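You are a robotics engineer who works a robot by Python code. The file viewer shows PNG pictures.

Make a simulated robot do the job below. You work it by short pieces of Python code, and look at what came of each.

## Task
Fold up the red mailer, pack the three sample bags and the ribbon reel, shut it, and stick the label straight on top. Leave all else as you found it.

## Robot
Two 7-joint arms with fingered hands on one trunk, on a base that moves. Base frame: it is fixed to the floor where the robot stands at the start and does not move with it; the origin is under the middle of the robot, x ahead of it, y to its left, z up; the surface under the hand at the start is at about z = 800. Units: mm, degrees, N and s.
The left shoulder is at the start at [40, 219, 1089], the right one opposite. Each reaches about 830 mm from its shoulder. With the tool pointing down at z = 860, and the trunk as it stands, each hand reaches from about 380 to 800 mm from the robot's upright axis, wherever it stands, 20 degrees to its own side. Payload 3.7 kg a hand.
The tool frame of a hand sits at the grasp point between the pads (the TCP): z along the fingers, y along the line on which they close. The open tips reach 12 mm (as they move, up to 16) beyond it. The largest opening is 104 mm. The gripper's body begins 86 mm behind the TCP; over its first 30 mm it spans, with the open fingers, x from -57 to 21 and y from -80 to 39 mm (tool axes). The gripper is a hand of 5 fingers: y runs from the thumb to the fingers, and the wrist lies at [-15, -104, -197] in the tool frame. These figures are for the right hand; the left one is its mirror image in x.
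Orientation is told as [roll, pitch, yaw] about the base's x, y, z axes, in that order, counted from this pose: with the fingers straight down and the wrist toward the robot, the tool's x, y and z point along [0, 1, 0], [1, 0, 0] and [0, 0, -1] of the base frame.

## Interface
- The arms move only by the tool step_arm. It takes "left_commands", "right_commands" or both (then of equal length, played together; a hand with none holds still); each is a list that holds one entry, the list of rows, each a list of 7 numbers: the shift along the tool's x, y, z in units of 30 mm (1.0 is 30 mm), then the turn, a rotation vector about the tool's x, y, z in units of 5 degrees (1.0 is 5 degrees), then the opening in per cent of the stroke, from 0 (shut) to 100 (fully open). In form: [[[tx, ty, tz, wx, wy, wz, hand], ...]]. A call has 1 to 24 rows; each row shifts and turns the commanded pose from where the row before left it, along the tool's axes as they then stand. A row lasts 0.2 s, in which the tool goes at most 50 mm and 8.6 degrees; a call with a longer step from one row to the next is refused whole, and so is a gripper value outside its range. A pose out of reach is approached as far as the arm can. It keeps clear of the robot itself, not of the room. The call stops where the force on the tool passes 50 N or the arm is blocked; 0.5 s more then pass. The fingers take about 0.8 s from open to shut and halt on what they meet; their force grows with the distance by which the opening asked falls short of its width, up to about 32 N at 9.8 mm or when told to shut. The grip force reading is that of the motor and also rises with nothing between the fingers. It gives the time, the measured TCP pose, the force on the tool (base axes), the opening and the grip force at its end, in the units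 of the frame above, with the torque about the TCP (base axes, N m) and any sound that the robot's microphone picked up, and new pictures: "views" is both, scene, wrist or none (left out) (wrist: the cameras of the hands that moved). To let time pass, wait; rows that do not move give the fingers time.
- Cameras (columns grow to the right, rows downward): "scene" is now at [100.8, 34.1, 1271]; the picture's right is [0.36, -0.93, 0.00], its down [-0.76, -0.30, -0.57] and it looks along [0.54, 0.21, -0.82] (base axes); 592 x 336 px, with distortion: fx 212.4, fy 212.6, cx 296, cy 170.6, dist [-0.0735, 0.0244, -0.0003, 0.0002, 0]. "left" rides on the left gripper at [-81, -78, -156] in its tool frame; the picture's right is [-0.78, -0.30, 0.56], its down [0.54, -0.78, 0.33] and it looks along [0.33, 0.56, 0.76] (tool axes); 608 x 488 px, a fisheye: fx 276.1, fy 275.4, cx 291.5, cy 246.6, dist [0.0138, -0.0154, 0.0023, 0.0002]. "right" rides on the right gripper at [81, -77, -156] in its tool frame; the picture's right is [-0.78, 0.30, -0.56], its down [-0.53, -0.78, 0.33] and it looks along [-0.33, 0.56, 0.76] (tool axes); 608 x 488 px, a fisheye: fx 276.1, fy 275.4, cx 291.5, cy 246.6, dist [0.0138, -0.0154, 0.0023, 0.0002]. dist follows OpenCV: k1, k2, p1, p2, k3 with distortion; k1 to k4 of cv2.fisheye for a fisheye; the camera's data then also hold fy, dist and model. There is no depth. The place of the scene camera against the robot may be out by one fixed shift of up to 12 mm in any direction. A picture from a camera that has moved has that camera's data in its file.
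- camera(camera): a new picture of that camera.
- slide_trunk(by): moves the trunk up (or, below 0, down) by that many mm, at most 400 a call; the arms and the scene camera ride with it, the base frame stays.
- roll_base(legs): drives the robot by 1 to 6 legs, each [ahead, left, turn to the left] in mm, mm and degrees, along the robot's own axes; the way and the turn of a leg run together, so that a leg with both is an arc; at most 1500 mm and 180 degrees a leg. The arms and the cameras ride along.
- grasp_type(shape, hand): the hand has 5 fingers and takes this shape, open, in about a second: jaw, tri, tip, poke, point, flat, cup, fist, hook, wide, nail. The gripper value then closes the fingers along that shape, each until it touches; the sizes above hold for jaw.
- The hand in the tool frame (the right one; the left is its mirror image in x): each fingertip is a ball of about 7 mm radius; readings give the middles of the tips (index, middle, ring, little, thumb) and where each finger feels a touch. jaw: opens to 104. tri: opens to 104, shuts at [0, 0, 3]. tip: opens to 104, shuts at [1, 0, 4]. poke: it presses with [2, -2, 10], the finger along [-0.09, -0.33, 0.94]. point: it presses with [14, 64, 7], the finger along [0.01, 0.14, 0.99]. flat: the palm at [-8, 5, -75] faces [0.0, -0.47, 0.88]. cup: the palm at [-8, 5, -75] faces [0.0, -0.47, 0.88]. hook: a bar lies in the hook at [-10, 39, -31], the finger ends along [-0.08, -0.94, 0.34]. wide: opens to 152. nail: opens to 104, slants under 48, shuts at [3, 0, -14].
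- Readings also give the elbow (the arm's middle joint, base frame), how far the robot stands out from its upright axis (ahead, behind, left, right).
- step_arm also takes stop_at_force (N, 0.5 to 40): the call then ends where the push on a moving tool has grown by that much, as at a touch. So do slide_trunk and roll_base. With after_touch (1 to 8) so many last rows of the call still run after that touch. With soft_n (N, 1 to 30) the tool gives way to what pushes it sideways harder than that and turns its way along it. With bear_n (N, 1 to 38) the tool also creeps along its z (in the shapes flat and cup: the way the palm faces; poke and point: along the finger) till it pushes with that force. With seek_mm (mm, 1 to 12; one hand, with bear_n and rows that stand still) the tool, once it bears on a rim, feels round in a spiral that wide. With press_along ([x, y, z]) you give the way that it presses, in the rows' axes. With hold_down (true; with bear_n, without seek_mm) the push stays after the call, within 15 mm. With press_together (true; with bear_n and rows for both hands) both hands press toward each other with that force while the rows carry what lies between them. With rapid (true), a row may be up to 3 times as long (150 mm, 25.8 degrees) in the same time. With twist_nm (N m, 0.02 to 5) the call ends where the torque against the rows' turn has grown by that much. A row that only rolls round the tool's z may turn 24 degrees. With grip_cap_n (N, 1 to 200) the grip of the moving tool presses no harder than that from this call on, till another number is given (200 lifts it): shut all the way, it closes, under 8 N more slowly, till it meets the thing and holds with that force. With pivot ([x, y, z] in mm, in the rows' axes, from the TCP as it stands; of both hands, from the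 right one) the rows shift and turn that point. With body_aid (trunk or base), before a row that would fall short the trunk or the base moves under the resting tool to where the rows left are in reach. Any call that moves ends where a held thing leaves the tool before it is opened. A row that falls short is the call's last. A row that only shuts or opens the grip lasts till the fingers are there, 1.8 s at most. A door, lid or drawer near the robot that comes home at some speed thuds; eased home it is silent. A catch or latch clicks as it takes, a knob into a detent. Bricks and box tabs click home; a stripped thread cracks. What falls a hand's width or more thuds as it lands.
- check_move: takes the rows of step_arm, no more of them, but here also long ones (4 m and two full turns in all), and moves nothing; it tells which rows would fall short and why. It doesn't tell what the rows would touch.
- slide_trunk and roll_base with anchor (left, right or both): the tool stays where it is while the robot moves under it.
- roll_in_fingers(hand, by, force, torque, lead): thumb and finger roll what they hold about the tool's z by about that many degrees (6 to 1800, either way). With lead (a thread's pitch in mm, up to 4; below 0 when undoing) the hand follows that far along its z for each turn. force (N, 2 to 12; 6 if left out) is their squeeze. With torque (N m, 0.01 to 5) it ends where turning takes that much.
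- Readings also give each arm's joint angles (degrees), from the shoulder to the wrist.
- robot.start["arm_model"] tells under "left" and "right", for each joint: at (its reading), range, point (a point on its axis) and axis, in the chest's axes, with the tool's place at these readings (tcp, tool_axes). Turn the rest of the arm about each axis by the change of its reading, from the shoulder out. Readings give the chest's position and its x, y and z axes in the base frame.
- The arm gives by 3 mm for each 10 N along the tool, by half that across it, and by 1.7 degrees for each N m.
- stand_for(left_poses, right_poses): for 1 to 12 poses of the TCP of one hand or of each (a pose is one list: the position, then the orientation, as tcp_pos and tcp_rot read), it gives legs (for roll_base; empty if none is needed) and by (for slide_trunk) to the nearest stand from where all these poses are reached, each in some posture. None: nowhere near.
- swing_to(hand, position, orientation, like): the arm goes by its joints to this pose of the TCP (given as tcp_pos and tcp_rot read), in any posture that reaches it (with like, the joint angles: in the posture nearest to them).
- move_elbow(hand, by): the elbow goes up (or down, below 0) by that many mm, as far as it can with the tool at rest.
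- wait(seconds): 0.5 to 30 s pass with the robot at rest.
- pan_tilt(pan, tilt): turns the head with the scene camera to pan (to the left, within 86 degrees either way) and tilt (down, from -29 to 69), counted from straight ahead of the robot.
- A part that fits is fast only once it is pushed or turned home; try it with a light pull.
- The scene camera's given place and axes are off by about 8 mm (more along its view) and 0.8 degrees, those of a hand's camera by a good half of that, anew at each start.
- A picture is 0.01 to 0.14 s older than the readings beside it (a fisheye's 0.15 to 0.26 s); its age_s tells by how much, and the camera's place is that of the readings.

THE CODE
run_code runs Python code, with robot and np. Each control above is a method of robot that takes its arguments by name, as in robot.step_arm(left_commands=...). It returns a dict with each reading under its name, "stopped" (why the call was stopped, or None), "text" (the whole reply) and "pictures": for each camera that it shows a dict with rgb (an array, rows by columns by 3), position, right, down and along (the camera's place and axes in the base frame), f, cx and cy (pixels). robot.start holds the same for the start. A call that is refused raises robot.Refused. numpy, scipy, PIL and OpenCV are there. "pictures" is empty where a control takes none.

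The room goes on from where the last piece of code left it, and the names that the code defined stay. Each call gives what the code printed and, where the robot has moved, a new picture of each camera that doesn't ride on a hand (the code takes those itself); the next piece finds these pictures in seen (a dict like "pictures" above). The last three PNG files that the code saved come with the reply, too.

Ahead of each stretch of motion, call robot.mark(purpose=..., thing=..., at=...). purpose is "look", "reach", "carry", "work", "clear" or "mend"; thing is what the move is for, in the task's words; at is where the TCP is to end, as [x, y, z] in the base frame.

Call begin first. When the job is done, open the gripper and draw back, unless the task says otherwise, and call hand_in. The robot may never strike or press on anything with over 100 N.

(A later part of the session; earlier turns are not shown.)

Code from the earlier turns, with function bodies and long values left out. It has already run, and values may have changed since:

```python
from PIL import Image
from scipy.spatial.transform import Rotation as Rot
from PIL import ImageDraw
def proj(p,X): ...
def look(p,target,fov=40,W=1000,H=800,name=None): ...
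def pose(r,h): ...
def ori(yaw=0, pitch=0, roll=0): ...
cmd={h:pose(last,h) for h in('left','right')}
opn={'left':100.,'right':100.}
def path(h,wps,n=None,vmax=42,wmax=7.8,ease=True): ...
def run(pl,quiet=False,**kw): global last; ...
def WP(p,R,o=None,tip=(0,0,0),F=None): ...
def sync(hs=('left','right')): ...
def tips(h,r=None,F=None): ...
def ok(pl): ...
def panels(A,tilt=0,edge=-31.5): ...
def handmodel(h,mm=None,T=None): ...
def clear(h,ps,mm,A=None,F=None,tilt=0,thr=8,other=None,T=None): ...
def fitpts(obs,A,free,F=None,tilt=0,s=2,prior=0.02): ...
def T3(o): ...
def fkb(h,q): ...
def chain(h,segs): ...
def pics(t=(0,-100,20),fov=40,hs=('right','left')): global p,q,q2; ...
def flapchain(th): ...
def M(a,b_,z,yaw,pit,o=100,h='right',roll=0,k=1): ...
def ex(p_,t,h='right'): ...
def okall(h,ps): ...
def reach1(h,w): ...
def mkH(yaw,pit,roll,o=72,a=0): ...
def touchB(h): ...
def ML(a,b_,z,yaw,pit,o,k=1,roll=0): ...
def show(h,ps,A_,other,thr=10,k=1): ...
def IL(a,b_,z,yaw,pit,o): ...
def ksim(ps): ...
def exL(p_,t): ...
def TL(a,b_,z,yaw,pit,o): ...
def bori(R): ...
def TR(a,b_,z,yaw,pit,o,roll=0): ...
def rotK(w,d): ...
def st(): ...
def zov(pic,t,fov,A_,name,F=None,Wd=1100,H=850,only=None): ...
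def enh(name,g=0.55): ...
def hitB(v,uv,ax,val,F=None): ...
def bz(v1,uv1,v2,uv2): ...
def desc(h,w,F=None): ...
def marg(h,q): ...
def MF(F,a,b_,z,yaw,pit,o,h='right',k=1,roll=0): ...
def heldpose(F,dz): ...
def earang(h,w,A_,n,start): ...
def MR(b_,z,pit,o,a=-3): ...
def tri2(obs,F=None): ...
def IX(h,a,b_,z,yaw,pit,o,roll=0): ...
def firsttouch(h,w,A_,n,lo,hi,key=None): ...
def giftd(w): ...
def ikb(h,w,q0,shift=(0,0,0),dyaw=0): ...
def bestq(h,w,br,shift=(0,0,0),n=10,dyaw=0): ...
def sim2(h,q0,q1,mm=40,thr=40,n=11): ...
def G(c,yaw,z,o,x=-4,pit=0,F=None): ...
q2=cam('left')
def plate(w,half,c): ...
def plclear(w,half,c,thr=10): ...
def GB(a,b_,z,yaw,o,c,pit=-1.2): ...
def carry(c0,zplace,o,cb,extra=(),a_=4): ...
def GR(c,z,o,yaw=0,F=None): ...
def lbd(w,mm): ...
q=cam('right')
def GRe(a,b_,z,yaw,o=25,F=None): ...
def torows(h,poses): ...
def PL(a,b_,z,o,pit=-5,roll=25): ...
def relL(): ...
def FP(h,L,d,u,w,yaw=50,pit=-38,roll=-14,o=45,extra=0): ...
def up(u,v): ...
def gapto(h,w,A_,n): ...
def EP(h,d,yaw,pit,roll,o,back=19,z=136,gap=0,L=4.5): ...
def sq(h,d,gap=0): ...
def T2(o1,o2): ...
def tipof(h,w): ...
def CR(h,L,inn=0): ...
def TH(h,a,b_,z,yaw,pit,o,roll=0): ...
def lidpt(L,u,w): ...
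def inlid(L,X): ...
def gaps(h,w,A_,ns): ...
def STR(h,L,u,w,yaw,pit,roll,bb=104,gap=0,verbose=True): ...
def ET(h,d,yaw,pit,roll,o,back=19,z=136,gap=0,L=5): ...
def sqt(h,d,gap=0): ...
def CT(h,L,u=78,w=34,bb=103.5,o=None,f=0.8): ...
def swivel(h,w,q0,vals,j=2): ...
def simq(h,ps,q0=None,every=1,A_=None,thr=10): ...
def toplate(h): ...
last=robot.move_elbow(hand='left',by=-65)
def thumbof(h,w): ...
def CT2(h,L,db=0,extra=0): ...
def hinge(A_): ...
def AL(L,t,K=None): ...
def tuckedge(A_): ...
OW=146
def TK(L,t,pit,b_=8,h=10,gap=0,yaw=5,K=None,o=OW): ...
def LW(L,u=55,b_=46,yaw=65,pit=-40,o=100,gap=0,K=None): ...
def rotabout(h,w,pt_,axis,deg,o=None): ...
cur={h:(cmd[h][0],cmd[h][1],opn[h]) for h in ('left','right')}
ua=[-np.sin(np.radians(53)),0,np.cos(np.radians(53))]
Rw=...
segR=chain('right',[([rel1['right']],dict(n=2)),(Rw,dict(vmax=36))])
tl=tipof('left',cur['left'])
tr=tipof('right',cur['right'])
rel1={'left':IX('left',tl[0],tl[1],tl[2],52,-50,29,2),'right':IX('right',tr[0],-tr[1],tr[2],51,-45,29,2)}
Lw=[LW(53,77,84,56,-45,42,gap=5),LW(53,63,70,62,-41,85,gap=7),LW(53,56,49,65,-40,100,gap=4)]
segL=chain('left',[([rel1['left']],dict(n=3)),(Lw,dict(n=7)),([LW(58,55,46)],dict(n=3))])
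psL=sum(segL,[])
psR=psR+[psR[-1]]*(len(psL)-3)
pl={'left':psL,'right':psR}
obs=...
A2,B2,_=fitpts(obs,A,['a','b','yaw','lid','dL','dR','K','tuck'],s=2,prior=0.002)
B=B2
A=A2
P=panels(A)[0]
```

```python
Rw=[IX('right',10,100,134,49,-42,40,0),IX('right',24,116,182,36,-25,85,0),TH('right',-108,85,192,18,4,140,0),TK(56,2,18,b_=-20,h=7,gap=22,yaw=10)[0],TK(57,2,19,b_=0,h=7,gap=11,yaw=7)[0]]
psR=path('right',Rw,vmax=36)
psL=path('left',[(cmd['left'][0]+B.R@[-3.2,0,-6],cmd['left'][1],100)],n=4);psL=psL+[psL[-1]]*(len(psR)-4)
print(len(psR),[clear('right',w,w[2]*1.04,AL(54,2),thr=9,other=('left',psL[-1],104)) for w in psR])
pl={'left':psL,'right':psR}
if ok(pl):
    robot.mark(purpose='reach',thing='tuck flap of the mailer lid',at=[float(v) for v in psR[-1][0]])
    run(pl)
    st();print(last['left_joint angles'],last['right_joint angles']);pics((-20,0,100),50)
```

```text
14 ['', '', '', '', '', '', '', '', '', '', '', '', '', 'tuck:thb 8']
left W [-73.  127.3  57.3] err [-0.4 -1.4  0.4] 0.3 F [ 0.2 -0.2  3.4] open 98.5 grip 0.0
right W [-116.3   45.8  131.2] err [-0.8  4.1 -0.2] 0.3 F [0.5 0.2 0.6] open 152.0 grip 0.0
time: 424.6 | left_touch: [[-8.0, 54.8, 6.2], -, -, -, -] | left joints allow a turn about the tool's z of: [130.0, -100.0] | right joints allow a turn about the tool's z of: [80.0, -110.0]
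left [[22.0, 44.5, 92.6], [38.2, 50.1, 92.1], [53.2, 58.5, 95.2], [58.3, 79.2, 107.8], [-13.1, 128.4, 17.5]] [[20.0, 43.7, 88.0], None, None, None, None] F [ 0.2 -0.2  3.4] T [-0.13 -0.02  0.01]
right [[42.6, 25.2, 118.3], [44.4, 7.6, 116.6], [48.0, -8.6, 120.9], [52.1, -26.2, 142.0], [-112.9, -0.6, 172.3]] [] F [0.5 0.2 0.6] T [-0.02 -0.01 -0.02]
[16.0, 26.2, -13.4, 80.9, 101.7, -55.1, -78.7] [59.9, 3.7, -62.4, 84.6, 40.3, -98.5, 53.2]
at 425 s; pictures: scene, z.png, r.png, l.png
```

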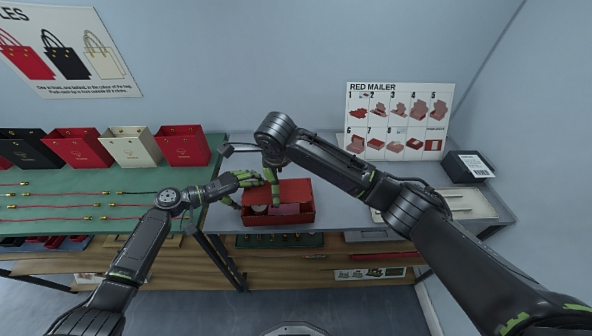

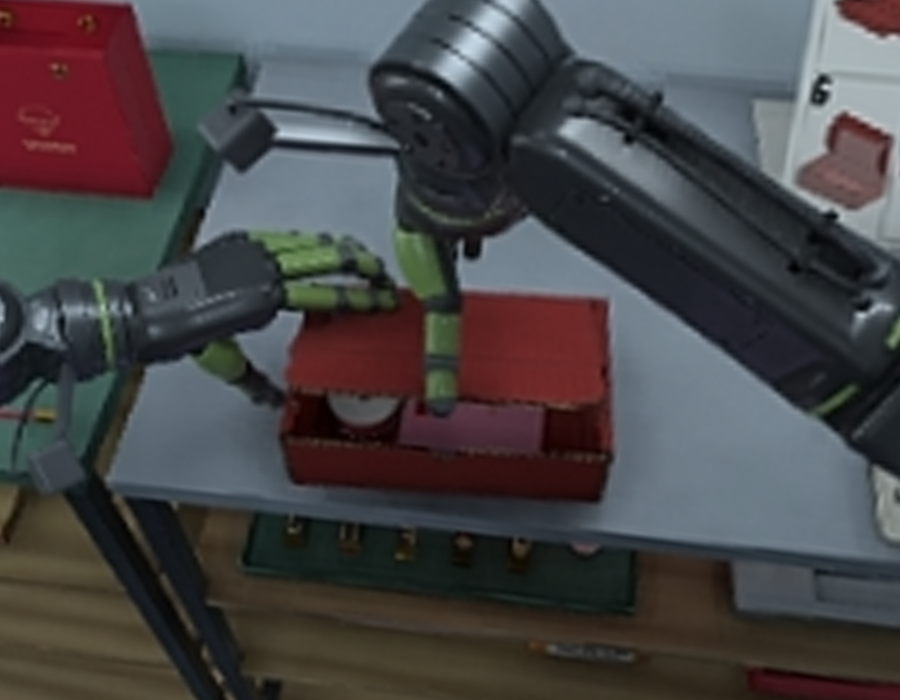

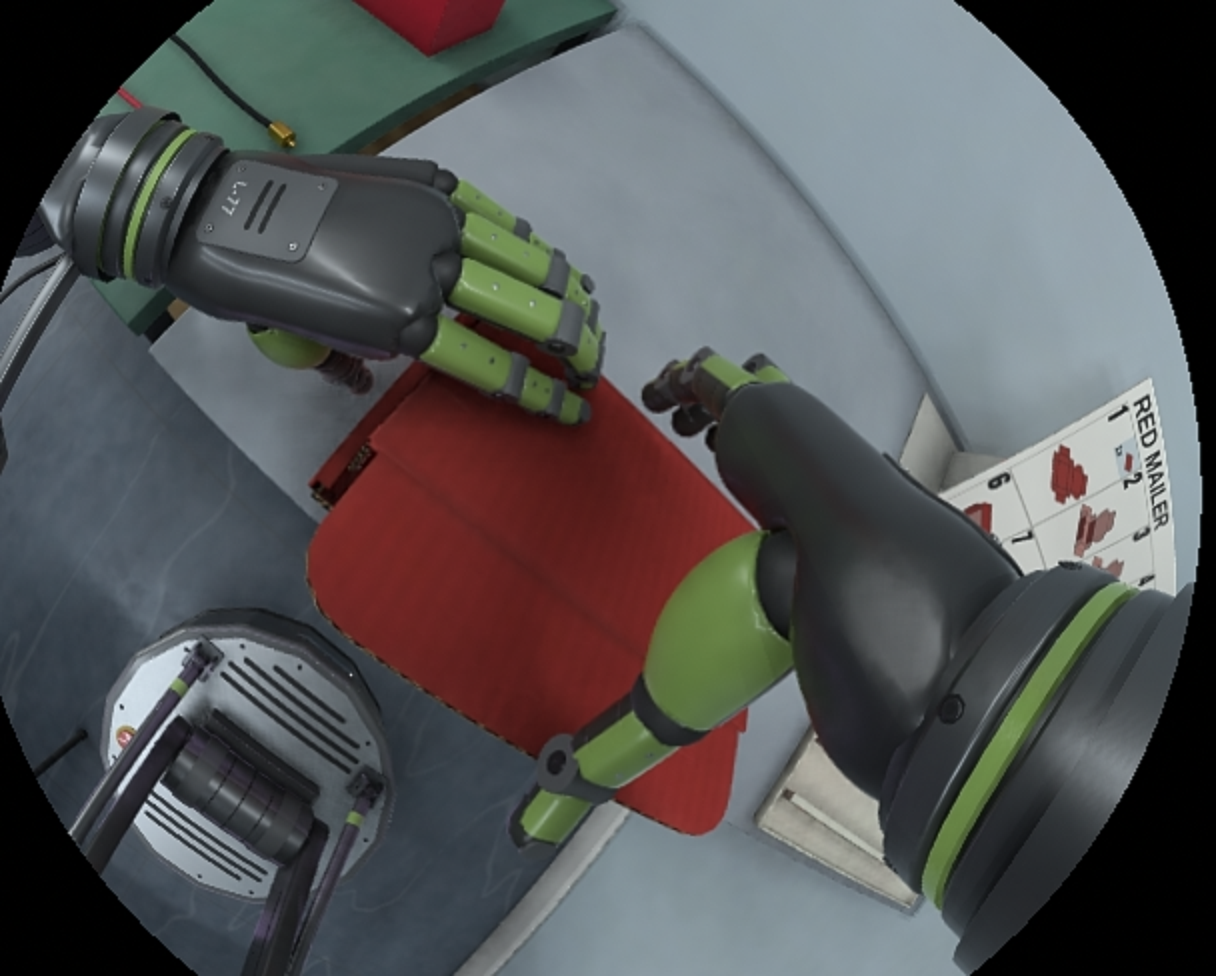

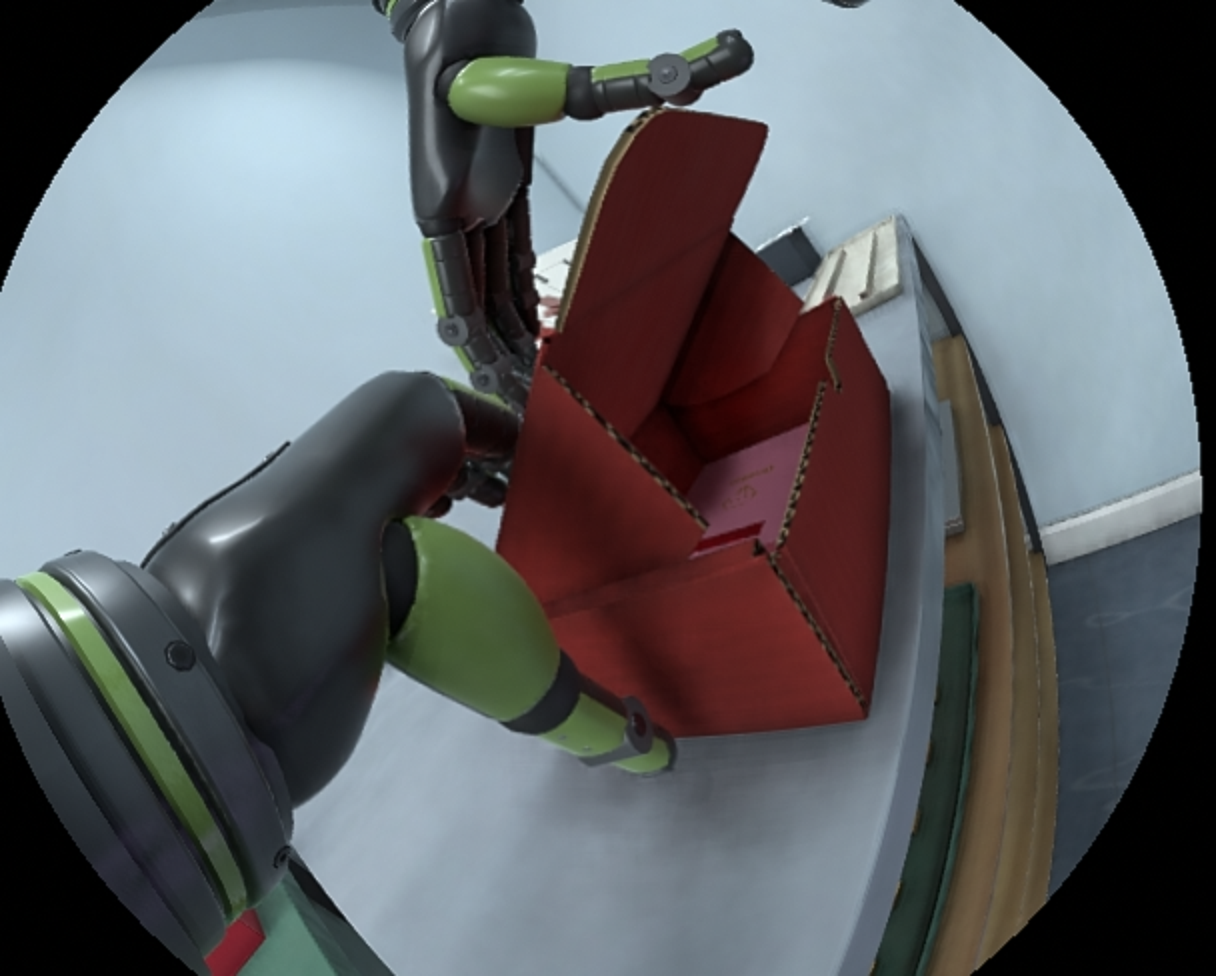

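```python
obs=[(q,'lid',(259,97.5),368,439),(q,'lid',(259,-97.5),745,733),(q,'tuck',(316,74),317,610),(q,'tuck',(316,-74),692,835),(q,'oL',(-67.5,171.5),309,487),
(q2,'dL',(233,152),708,529),(q2,'lid',(259,97.5),543,337),(q2,'dR',(233,-152),806,303),(q2,'oR',(-67.5,-171.5),840,297),(q2,'oL',(-67.5,108.5),865,719),(q2,'oL',(-67.5,171.5),764,556),(q2,'oR',(-67.5,-108.5),890,390),
(q2,'tuck',(316,74),661,107),(q2,'tuck',(316,-74),766,124)]
A2,B2,_=fitpts(obs,A,['a','b','yaw','lid','K','tuck'],s=2,prior=0.002)
B=B2;A=A2
for nm,o1,o2 in (('lid L',(368,439),(543,337)),('tip L',(317,610),(661,107)),('tip R',(692,835),(766,124))):
    print(nm,T2(o1,o2))
P=panels(A)[0];print(np.round(P['lid'],1),np.round(tuckedge(A),1));st()
v=zov(q2,(-60,0,140),50,A,'l.png',only=['F','K','lid','tuck','dL'])
im=Image.open('l.png');d=ImageDraw.Draw(im)
N_,X,r=handmodel('right',152);m=pose(last,'right');Xw=m[0]+X@m[1].T
for n,x,rr in zip(N_,Xw,r):
    if n in('thb','thbP','then'):
        uv=proj(v,x[None])[0];R_=rr*v['f']/np.linalg.norm(x-v['position']);d.ellipse([uv[0]-R_,uv[1]-R_,uv[0]+R_,uv[1]+R_],outline=(0,255,255))
im.save('l.png');print(last['right_fingertips'])
```

```text
{'a': -80.2, 'b': 37.3, 'yaw': 2.7, 'lid': 56.1, 'K': 92.2, 'tuck': 3.5} res [ 4.8  1.7 14.2  4.9  2.6  1.4  2.3  1.   2.4  0.5  2.5  1.   0.8  0.2]
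lid L (array([-45.2,  97.8, 130.7]), array([2., 2.]))
tip L (array([-95.2,  79.6, 155.1]), array([2.8, 2.8]))
tip R (array([-94.4, -75.3, 156.8]), array([1.7, 1.7]))
[[ 64.1 -97.5  62.2]
 [-46.  -97.5 130.3]
 [-46.   97.5 130.3]
 [ 64.1  97.5  62.2]] [-96.2   0.  157.3]
left [[25.5, 45.4, 92.6], [41.8, 51.0, 92.1], [56.8, 59.4, 95.2], [62.0, 80.0, 107.8], [-9.2, 129.5, 17.5]] [[23.5, 44.6, 88.0], None, None, None, None] F [ 0.2 -0.2  3.4] T [-0.13 -0.02  0.01]
right [[46.0, 26.1, 118.3], [47.8, 8.4, 116.6], [51.3, -7.7, 120.9], [55.4, -25.4, 142.0], [-109.5, 1.0, 172.3]] [] F [0.5 0.2 0.6] T [-0.02 -0.01 -0.02]
[[6.3, 82.7, -14.6], [-11.4, 83.0, -12.8], [-27.9, 83.1, -17.3], [-46.0, 78.2, -37.9], [-0.6, -83.7, -14.9]]
at 425 s; pictures: l.png
```

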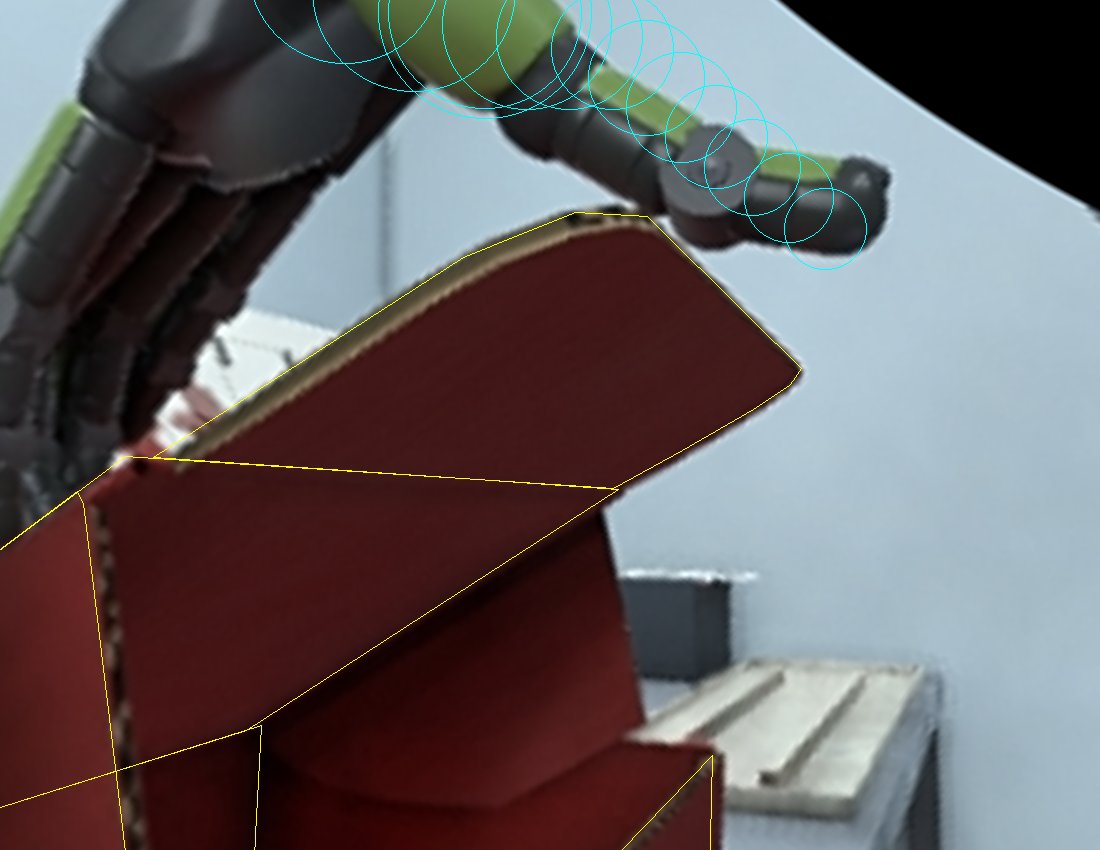

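```python
m=pose(last,'right');tb=tips('right',F=B)[4]
def totool(pB): return m[1].T@(B.p(pB)-m[0])
for nm,uv,db in (('tip',(843,211),0),('IP disc',(711,170),8),('IP',(712,195),0),('MCP',(556,108),0),('pad mid',(790,252),0),('pad tip',(845,255),0),('IP under',(712,249),0),('prox under',(640,208),0)):
    x=hitB(v,uv,1,tb[1]+db,B);print(nm,np.round(x,1),np.round(totool(x),1))
v2=look(q,B.p(tb+[10,0,12]),30,900,700,'r.png')
```

```text
tip [-111.8    1.   174.5] [ -0.3 -86.6 -16.3]
IP disc [-91.2   9.  181.2] [  5.2 -68.5 -29.5]
IP [-89.9   1.  179.1] [ -2.9 -67.4 -27.6]
MCP [-61.5   1.  197.6] [ -6.3 -46.7 -54.2]
pad mid [-103.     1.   168.2] [ -1.3 -76.2 -13.1]
pad tip [-112.    1.  167.] [ -0.3 -84.3  -9.1]
IP under [-89.8   1.  169.7] [ -2.9 -64.3 -18.8]
prox under [-77.1   1.  177.9] [ -4.4 -55.  -30.6]
at 425 s; pictures: r.png
```

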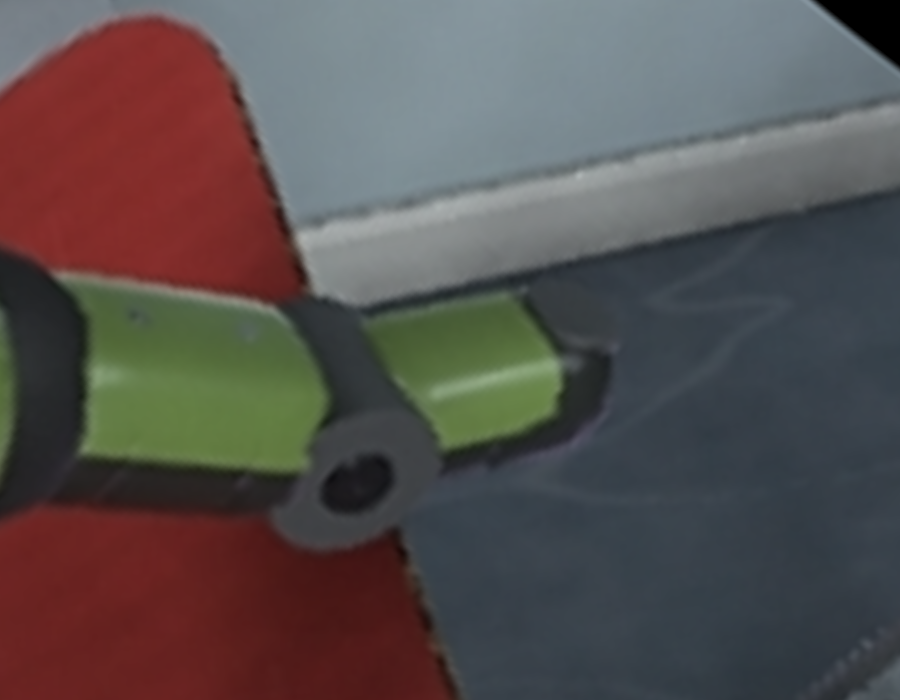

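```python
TIPW=np.array([-0.6,-83.7,-14.9]);DW=np.array([0,0.84,-0.54]);NW=np.array([0,0.54,0.84])
CRE=np.array([-45.4,129.6])
def TK2(th,pit,h=7,gap=0,b_=0,yaw=5,cre=None):
    cre=CRE if cre is None else cre;t=np.radians(th);e=cre+56.5*np.array([-np.sin(t),np.cos(t)])
    return WP([e[0],b_,e[1]],ori(yaw,pit,0),OW,TIPW+DW*h+NW*(8.1+gap),B)
sync(('right',))
wps=[TK2(62,12,gap=2,yaw=7),TK2(70,3,gap=-0.8),TK2(83,-12,gap=-1.2),TK2(96,-23,gap=-1.5),TK2(108,-31,gap=-1.5)]
psR=path('right',wps,n=13)
qq=simq('right',psR,every=2)
rest=[TK2(128,-40),TK2(148,-46),TK2(164,-50)]
simq('right',rest,qq)
print([clear('right',w,152,None,thr=25,other=('left',pose(last,'left'),104)) for w in psR[::3]+rest])
print(ok({'right':psR+rest}))
if ok({'right':psR}):
    robot.mark(purpose='work',thing='tuck flap of the mailer lid',at=[float(v) for v in psR[-1][0]])
    run({'right':psR})
    st();print(last['right_joint angles']);pics((-20,0,100),50)
```

```text
idx [ 50.  26. 119.] mid [ 50.   9. 119.] thb [-107.    3.  169.] ori [-0. 17.  7.] o 146 | [ 60.   4. -63.  85.  39. -97.  54.] | 
  idx [ 57.  23. 132.] mid [ 57.   7. 132.] thb [-106.    1.  158.] ori [-0.  9.  6.] o 146 | [ 58.   7. -65.  92.  32. -94.  57.] | 
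  idx [ 57.  20. 146.] mid [ 56.   3. 145.] thb [-108.    2.  148.] ori [0. 0. 5.] o 146 | [ 56.   9. -68.  98.  23. -92.  62.] | 
  idx [ 54.  20. 162.] mid [ 53.   3. 162.] thb [-110.    2.  140.] ori [-0. -8.  5.] o 146 | [ 54.  11. -71. 104.  15. -91.  66.] | 
  idx [ 48.  20. 176.] mid [ 48.   3. 175.] thb [-110.    2.  130.] ori [  0. -16.   5.] o 146 | [ 53.  13. -75. 108.   4. -89.  70.] | 
  idx [ 41.  19. 187.] mid [ 40.   2. 186.] thb [-109.    2.  118.] ori [  0. -25.   5.] o 146 | [ 51.  14. -79. 110.  -7. -87.  74.] | 
  idx [ 35.  18. 193.] mid [ 35.   2. 192.] thb [-107.    2.  109.] ori [  0. -31.   5.] o 146 | [ 49.  15. -82. 111. -15. -85.  78.] | 
  idx [ 29.  17. 197.] mid [ 29.   0. 195.] thb [-98.   2.  91.] ori [ -0. -40.   5.] o 146 | [ 47.  16. -87. 109. -29. -82.  84.] | 
  idx [ 32.  16. 195.] mid [ 32.  -1. 193.] thb [-83.   2.  77.] ori [ -0. -46.   5.] o 146 | [ 46.  16. -90. 105. -37. -80.  89.] | 
  idx [ 38.  15. 196.] mid [ 39.  -1. 194.] thb [-69.   2.  70.] ori [  0. -50.   5.] o 146 | [ 46.  16. -91. 101. -42. -78.  93.] | 
['other:idx 23', '', '', '', '', '', '', '']
True
right W [-110.7   40.3  139.4] err [-1.2 -2.3  0.3] 0.5 F [0.2 0.1 2.1] open 151.3 grip 0.0
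time: 427.8 | right_touch: [-, -, -, -, [-0.8, -64.0, -19.0]] | right joints allow a turn about the tool's z of: [60.0, -100.0]
left [[26.3, 46.1, 91.8], [42.6, 51.7, 91.3], [57.5, 60.1, 94.4], [62.7, 80.7, 107.1], [-8.5, 130.5, 17.0]] [] F [0.4 0.4 0.2] T [-0.04 -0.06  0.01]
right [[32.6, 16.6, 194.1], [35.3, -0.9, 192.7], [34.7, -17.6, 196.6], [21.7, -36.9, 211.8], [-108.1, -2.7, 109.5]] [None, None, None, None, [-94.8, -2.3, 123.2]] F [0.2 0.1 2.1] T [-0.04  0.08  0.  ]
[48.7, 16.0, -81.2, 111.9, -14.7, -84.8, 76.8]
at 428 s; pictures: scene, z.png, r.png, l.png
```

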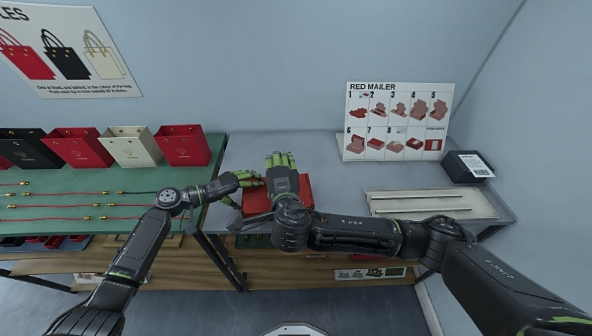

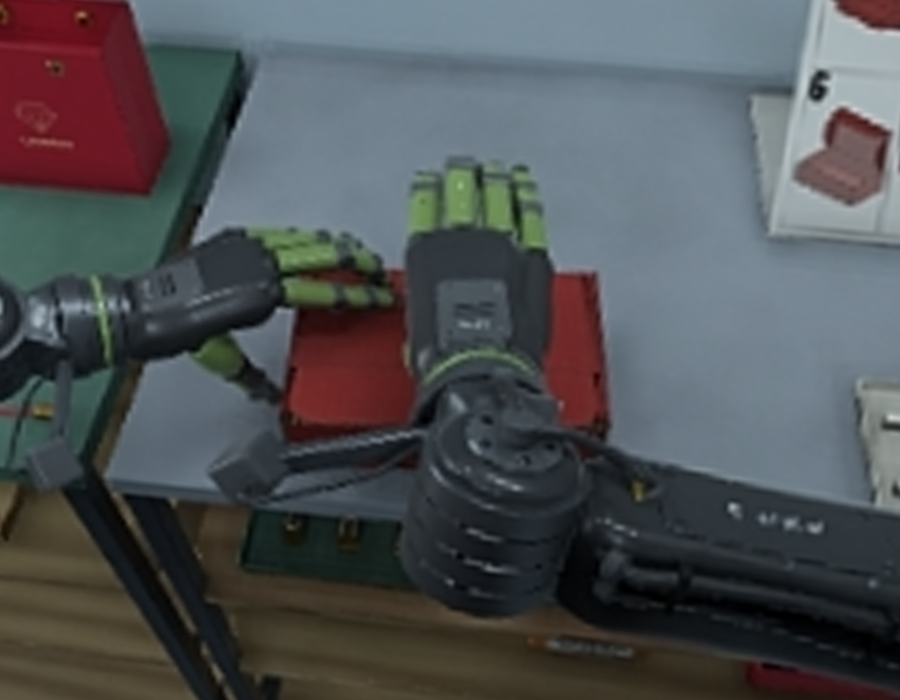

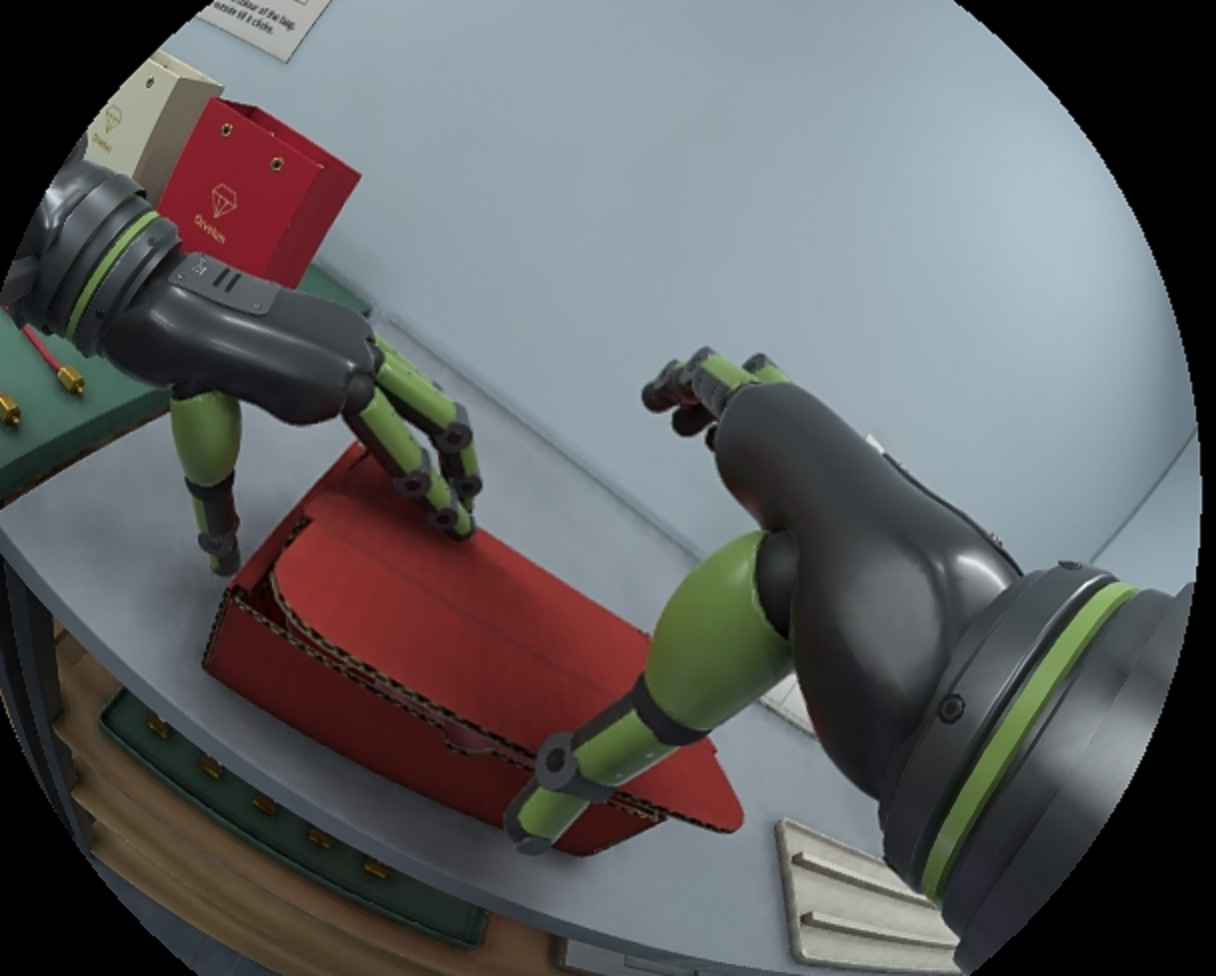

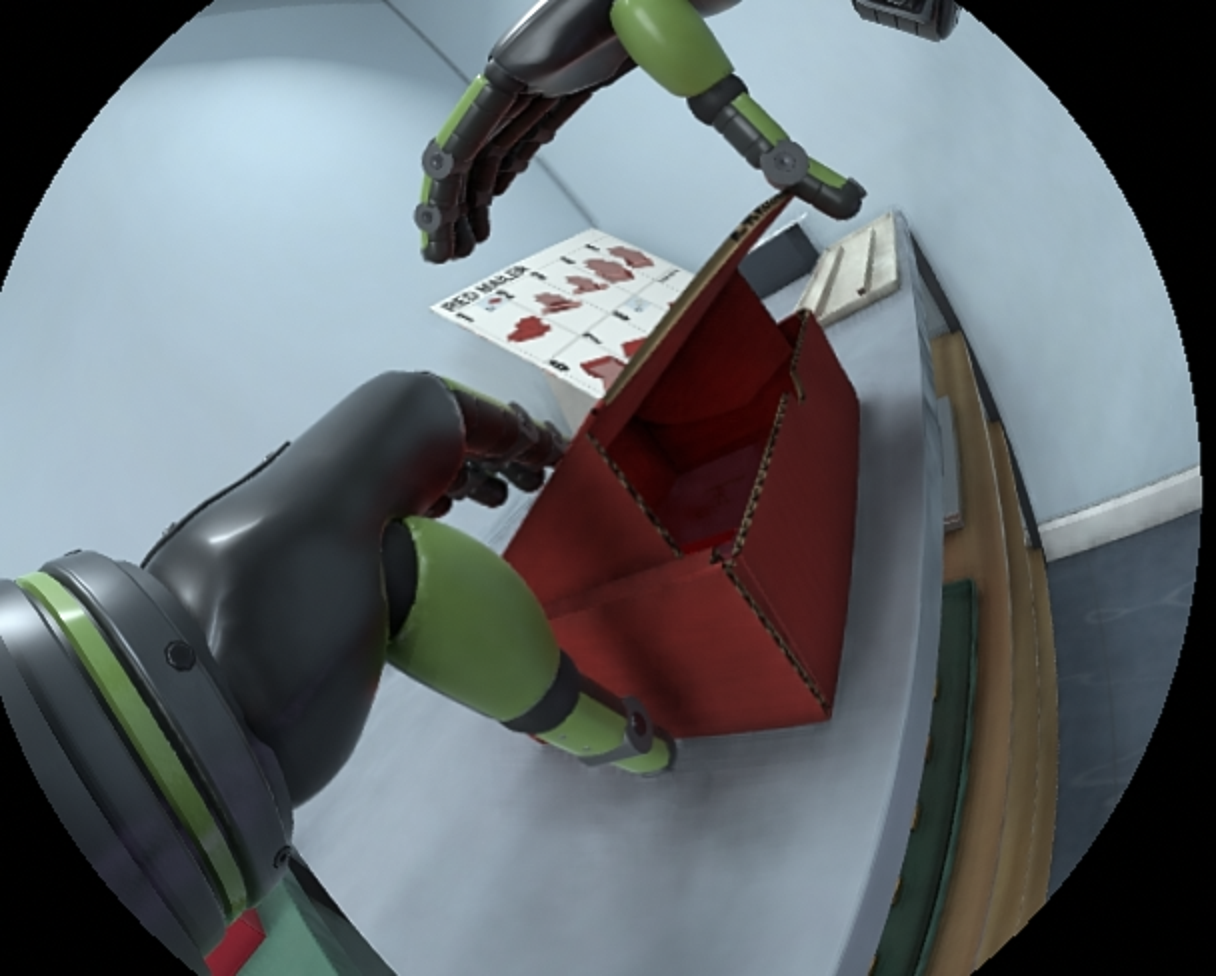

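```python
obs=[(q,'lid',(259,97.5),301,513),(q,'oL',(-67.5,171.5),227,589),(q,'oL',(-67.5,108.5),202,666),(q,'oR',(-67.5,-108.5),581,857),(q,'oL',(67.5,171.5),357,441),(q,'tuck',(316,-74),730,832),
(q2,'dL',(233,152),683,556),(q2,'lid',(259,97.5),593,410),(q2,'oR',(-67.5,-171.5),808,309),(q2,'oL',(-67.5,108.5),830,720),(q2,'oL',(-67.5,171.5),718,565),(q2,'oR',(-67.5,-108.5),860,402),(q2,'dR',(233,-152),792,347),(q2,'tuck',(316,-74),796,195),(q2,'tuck',(316,74),760,206)]
Bk=B
A2,B2,_=fitpts(obs,dict(A,lid=66,tuck=10),['a','b','yaw','lid','K','tuck'],s=2,prior=0.002)
B=B2;A=A2
P=panels(A)[0];print(np.round(P['lid'],1),np.round(tuckedge(A),1));st()
v=zov(q2,(-40,0,100),70,A,'l.png',only=['F','K','lid','tuck','dL','oL'])
v=zov(q,(-20,20,80),80,A,'r.png',only=['F','K','lid','tuck','dL','oL','oR'])
```

```text
{'a': -64.2, 'b': 42.1, 'yaw': 5.0, 'lid': 65.9, 'K': 93.0, 'tuck': 5.1} res [ 2.1  1.4  2.   0.5  0.8  0.1 25.2  0.7  2.3  0.6  2.9  0.9  1.2  8.8
  0.5]
[[ 63.2 -97.5  62.1]
 [-57.6 -97.5 108.8]
 [-57.6  97.5 108.8]
 [ 63.2  97.5  62.1]] [-112.4    0.   124.6]
left [[11.8, 41.6, 91.8], [28.3, 46.5, 91.3], [43.6, 54.3, 94.4], [49.6, 74.7, 107.1], [-19.5, 127.3, 17.0]] [] F [0.4 0.3 0.2] T [-0.04 -0.06  0.01]
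right [[16.8, 11.9, 194.1], [18.9, -5.8, 192.7], [17.6, -22.4, 196.6], [3.8, -41.2, 211.8], [-124.4, -1.7, 109.5]] [None, None, None, None, [-111.1, -1.8, 123.2]] F [0.2 0.1 2.1] T [-0.04  0.08  0.  ]
at 428 s; pictures: l.png, r.png
```

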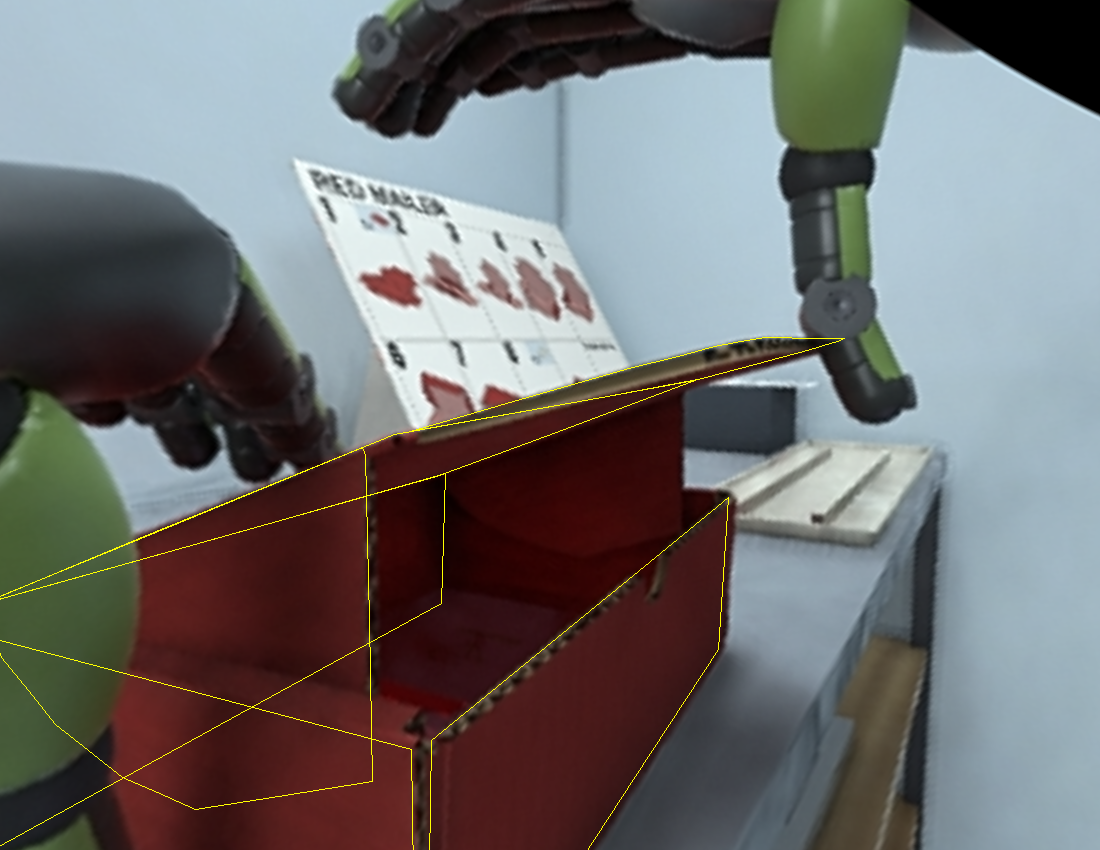

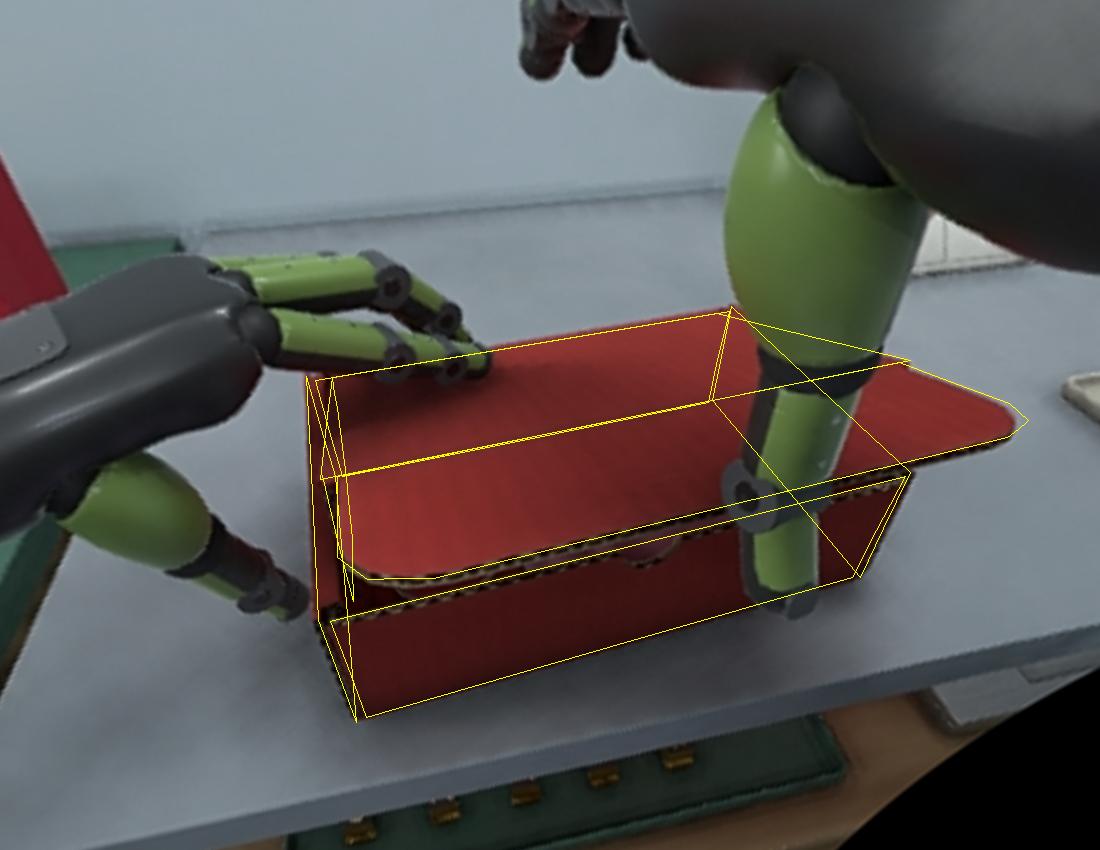

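```python
sync(('left',))
wl=[IX('left',30,40,97,68,-37,100,0),IX('left',56,35,88,74,-31,100,0),IX('left',64.5,33,73.5,76,-29,100,0)]
psL=path('left',wl,n=7)
simq('left',psL,A_=A,thr=14)
print(clear('left',psL[-1],104,None,thr=40,other=('right',pose(last,'right'),152)))
if ok({'left':psL}):
    robot.mark(purpose='reach',thing='back edge of the mailer',at=[float(v) for v in psL[-1][0]])
    run({'left':psL})
    st();pics((20,20,70),50)
```

```text
idx [18. 41. 94.] mid [34. 46. 94.] thb [-12. 128.  21.] ori [ -0. -39. -68.] o 100 | [ 18.  26. -14.  80. 101. -55. -77.] | lid:idx 6, oL:thb 12
  idx [30. 40. 97.] mid [46. 45. 97.] thb [  0. 130.  28.] ori [  0. -37. -68.] o 100 | [ 21.  27. -16.  78.  99. -56. -75.] | lid:idx 13, oL:thb 14
  idx [39. 39. 95.] mid [55. 43. 95.] thb [ 11. 131.  29.] ori [  0. -35. -70.] o 100 | [ 25.  26. -18.  74.  98. -59. -75.] | 
  idx [47. 37. 92.] mid [63. 41. 92.] thb [ 21. 133.  29.] ori [  0. -33. -72.] o 100 | [ 29.  26. -19.  70.  98. -61. -76.] | 
  idx [54. 35. 89.] mid [71. 39. 89.] thb [ 31. 134.  29.] ori [  0. -32. -74.] o 100 | [ 32.  25. -21.  66.  97. -64. -77.] | 
  idx [61. 34. 80.] mid [78. 37. 80.] thb [ 41. 134.  23.] ori [  0. -30. -75.] o 100 | [ 36.  24. -22.  60.  96. -66. -79.] | K:idx 11, lid:idx 9
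  idx [64. 33. 74.] mid [81. 36. 73.] thb [ 45. 135.  18.] ori [  0. -29. -76.] o 100 | [ 37.  23. -23.  57.  96. -67. -81.] | table:thb 13, K:idx 4, lid:idx 3
table:thb 13
left W [-15.2 132.8  50.4] err [-1.   0.7  2.2] 0.5 F [-0.1 -0.4 -0.3] open 98.6 grip 0.1
time: 429.7 | right_touch: [-, -, -, -, [-1.5, -64.9, -18.8]] | left joints allow a turn about the tool's z of: [40.0, -220.0]
left [[63.4, 34.1, 76.1], [80.4, 36.5, 75.2], [96.9, 41.2, 78.3], [106.8, 57.7, 94.0], [42.7, 135.9, 20.2]] [] F [-0.2 -0.4 -0.3] T [-0.01 -0.01  0.03]
right [[16.8, 11.8, 193.9], [18.9, -5.8, 192.5], [17.5, -22.4, 196.4], [3.7, -41.2, 211.7], [-126.6, -1.8, 109.3]] [None, None, None, None, [-111.8, -2.6, 122.3]] F [-0.8  0.1  1.9] T [-0.03  0.1  -0.06]
at 430 s; pictures: scene, z.png, r.png, l.png
```

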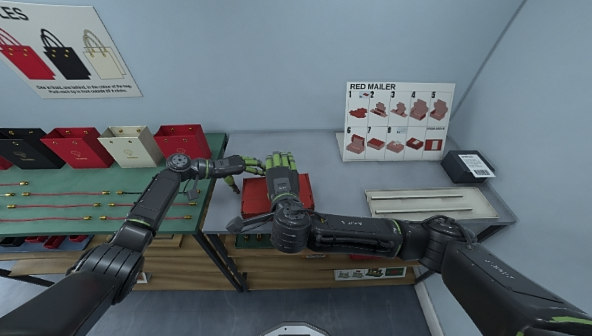

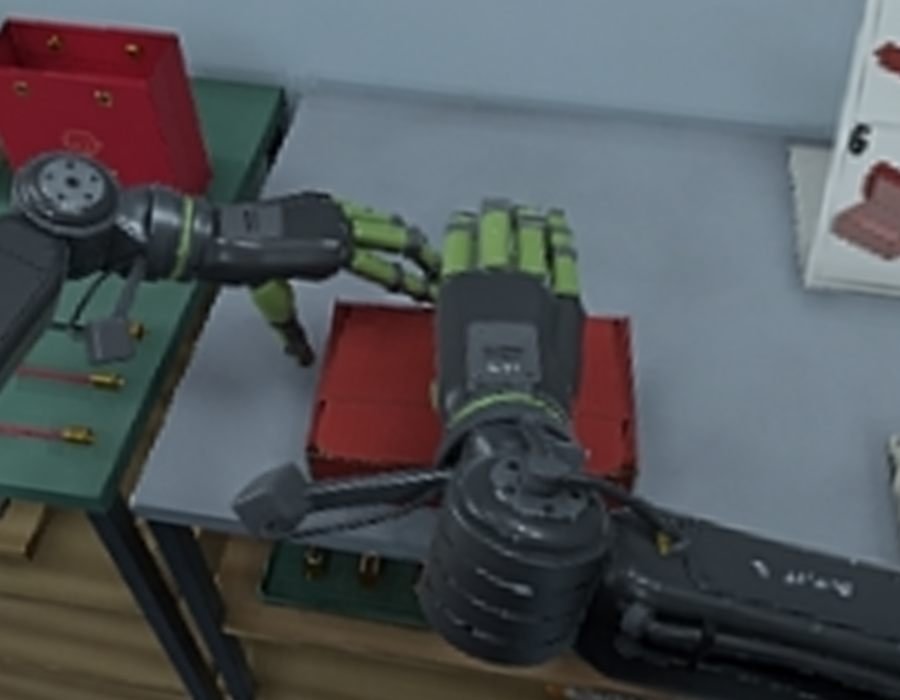

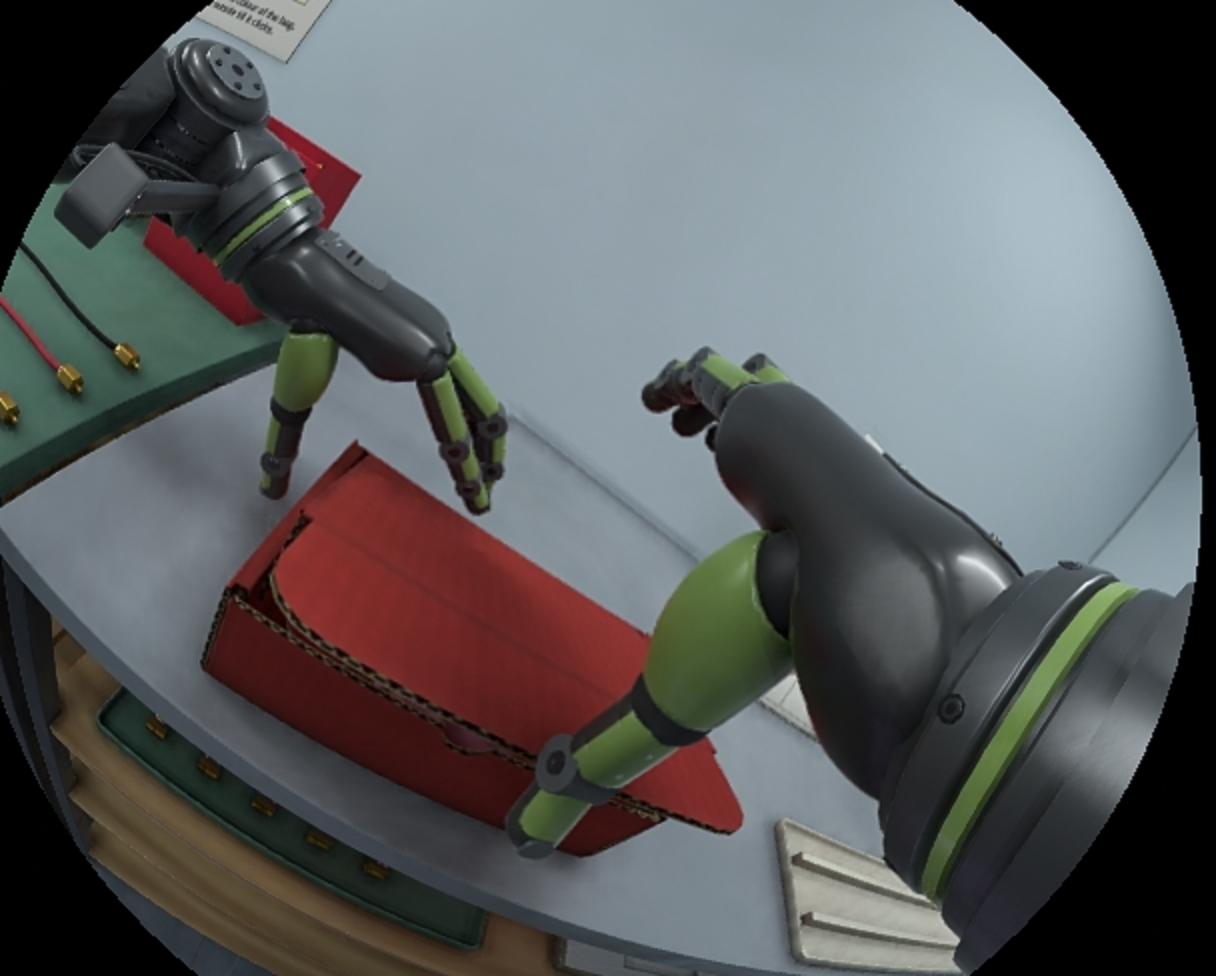

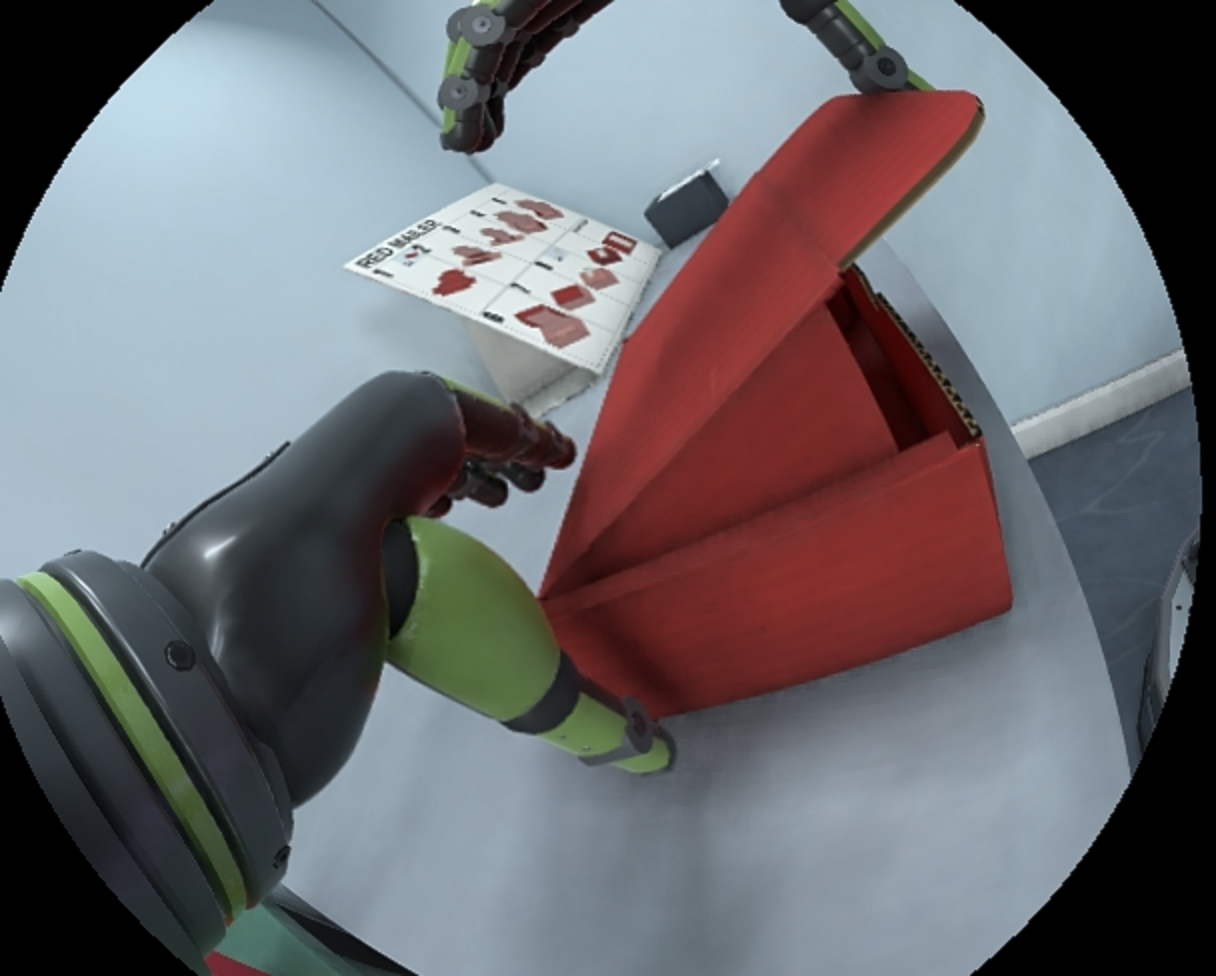

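```python
def px(u,v): return ((u+.5)/2-.5,(v+.5)/2-.5)
for nm,c,uv in (('L hingeL',q2,(541,597)),('L hinge mid',q2,(579,470)),('L hingeR',q2,(622,346)),('R hingeL',q,(368,452)),('R mid',q,(478,527)),('R hingeR',q,(640,631))):
    print(nm,np.round(hitB(c,px(*uv),2,63.3,B),1))
print(T2((368,452),(541,597)),T2((479,504),(560,452)),tips('left',F=B)[0])
print(T2((301,513),(843,270)),T2((227,589),(978,445)),T2((202,666),(1012,607)))
ims=[look(q2,B.p([63,34,68]),16,600,500)['rgb'],look(q,B.p([63,34,68]),16,600,500)['rgb']]
Image.fromarray((255*(np.hstack(ims)/255.)**0.7).astype(np.uint8)).save('z.png')
```

```text
L hingeL [60.  98.  63.3]
L hinge mid [62.5 29.  63.3]
L hingeR [ 61.8 -94.3  63.3]
R hingeL [64.5 99.1 63.3]
R mid [64.7 23.2 63.3]
R hingeR [  64.6 -101.3   63.3]
(array([59.7, 98.8, 65. ]), array([1.2, 1.2])) (array([62.4, 31.5, 76.4]), array([1.2, 1.2])) [63.39175133 34.10716438 76.05441326]
(array([-58.6,  97.7, 106.8]), array([0.4, 0.4])) (array([-68.9, 109.2,  62.8]), array([0.6, 0.6])) (array([-67.5, 109.1,   1. ]), array([0.9, 0.9]))
at 430 s; pictures: z.png
```

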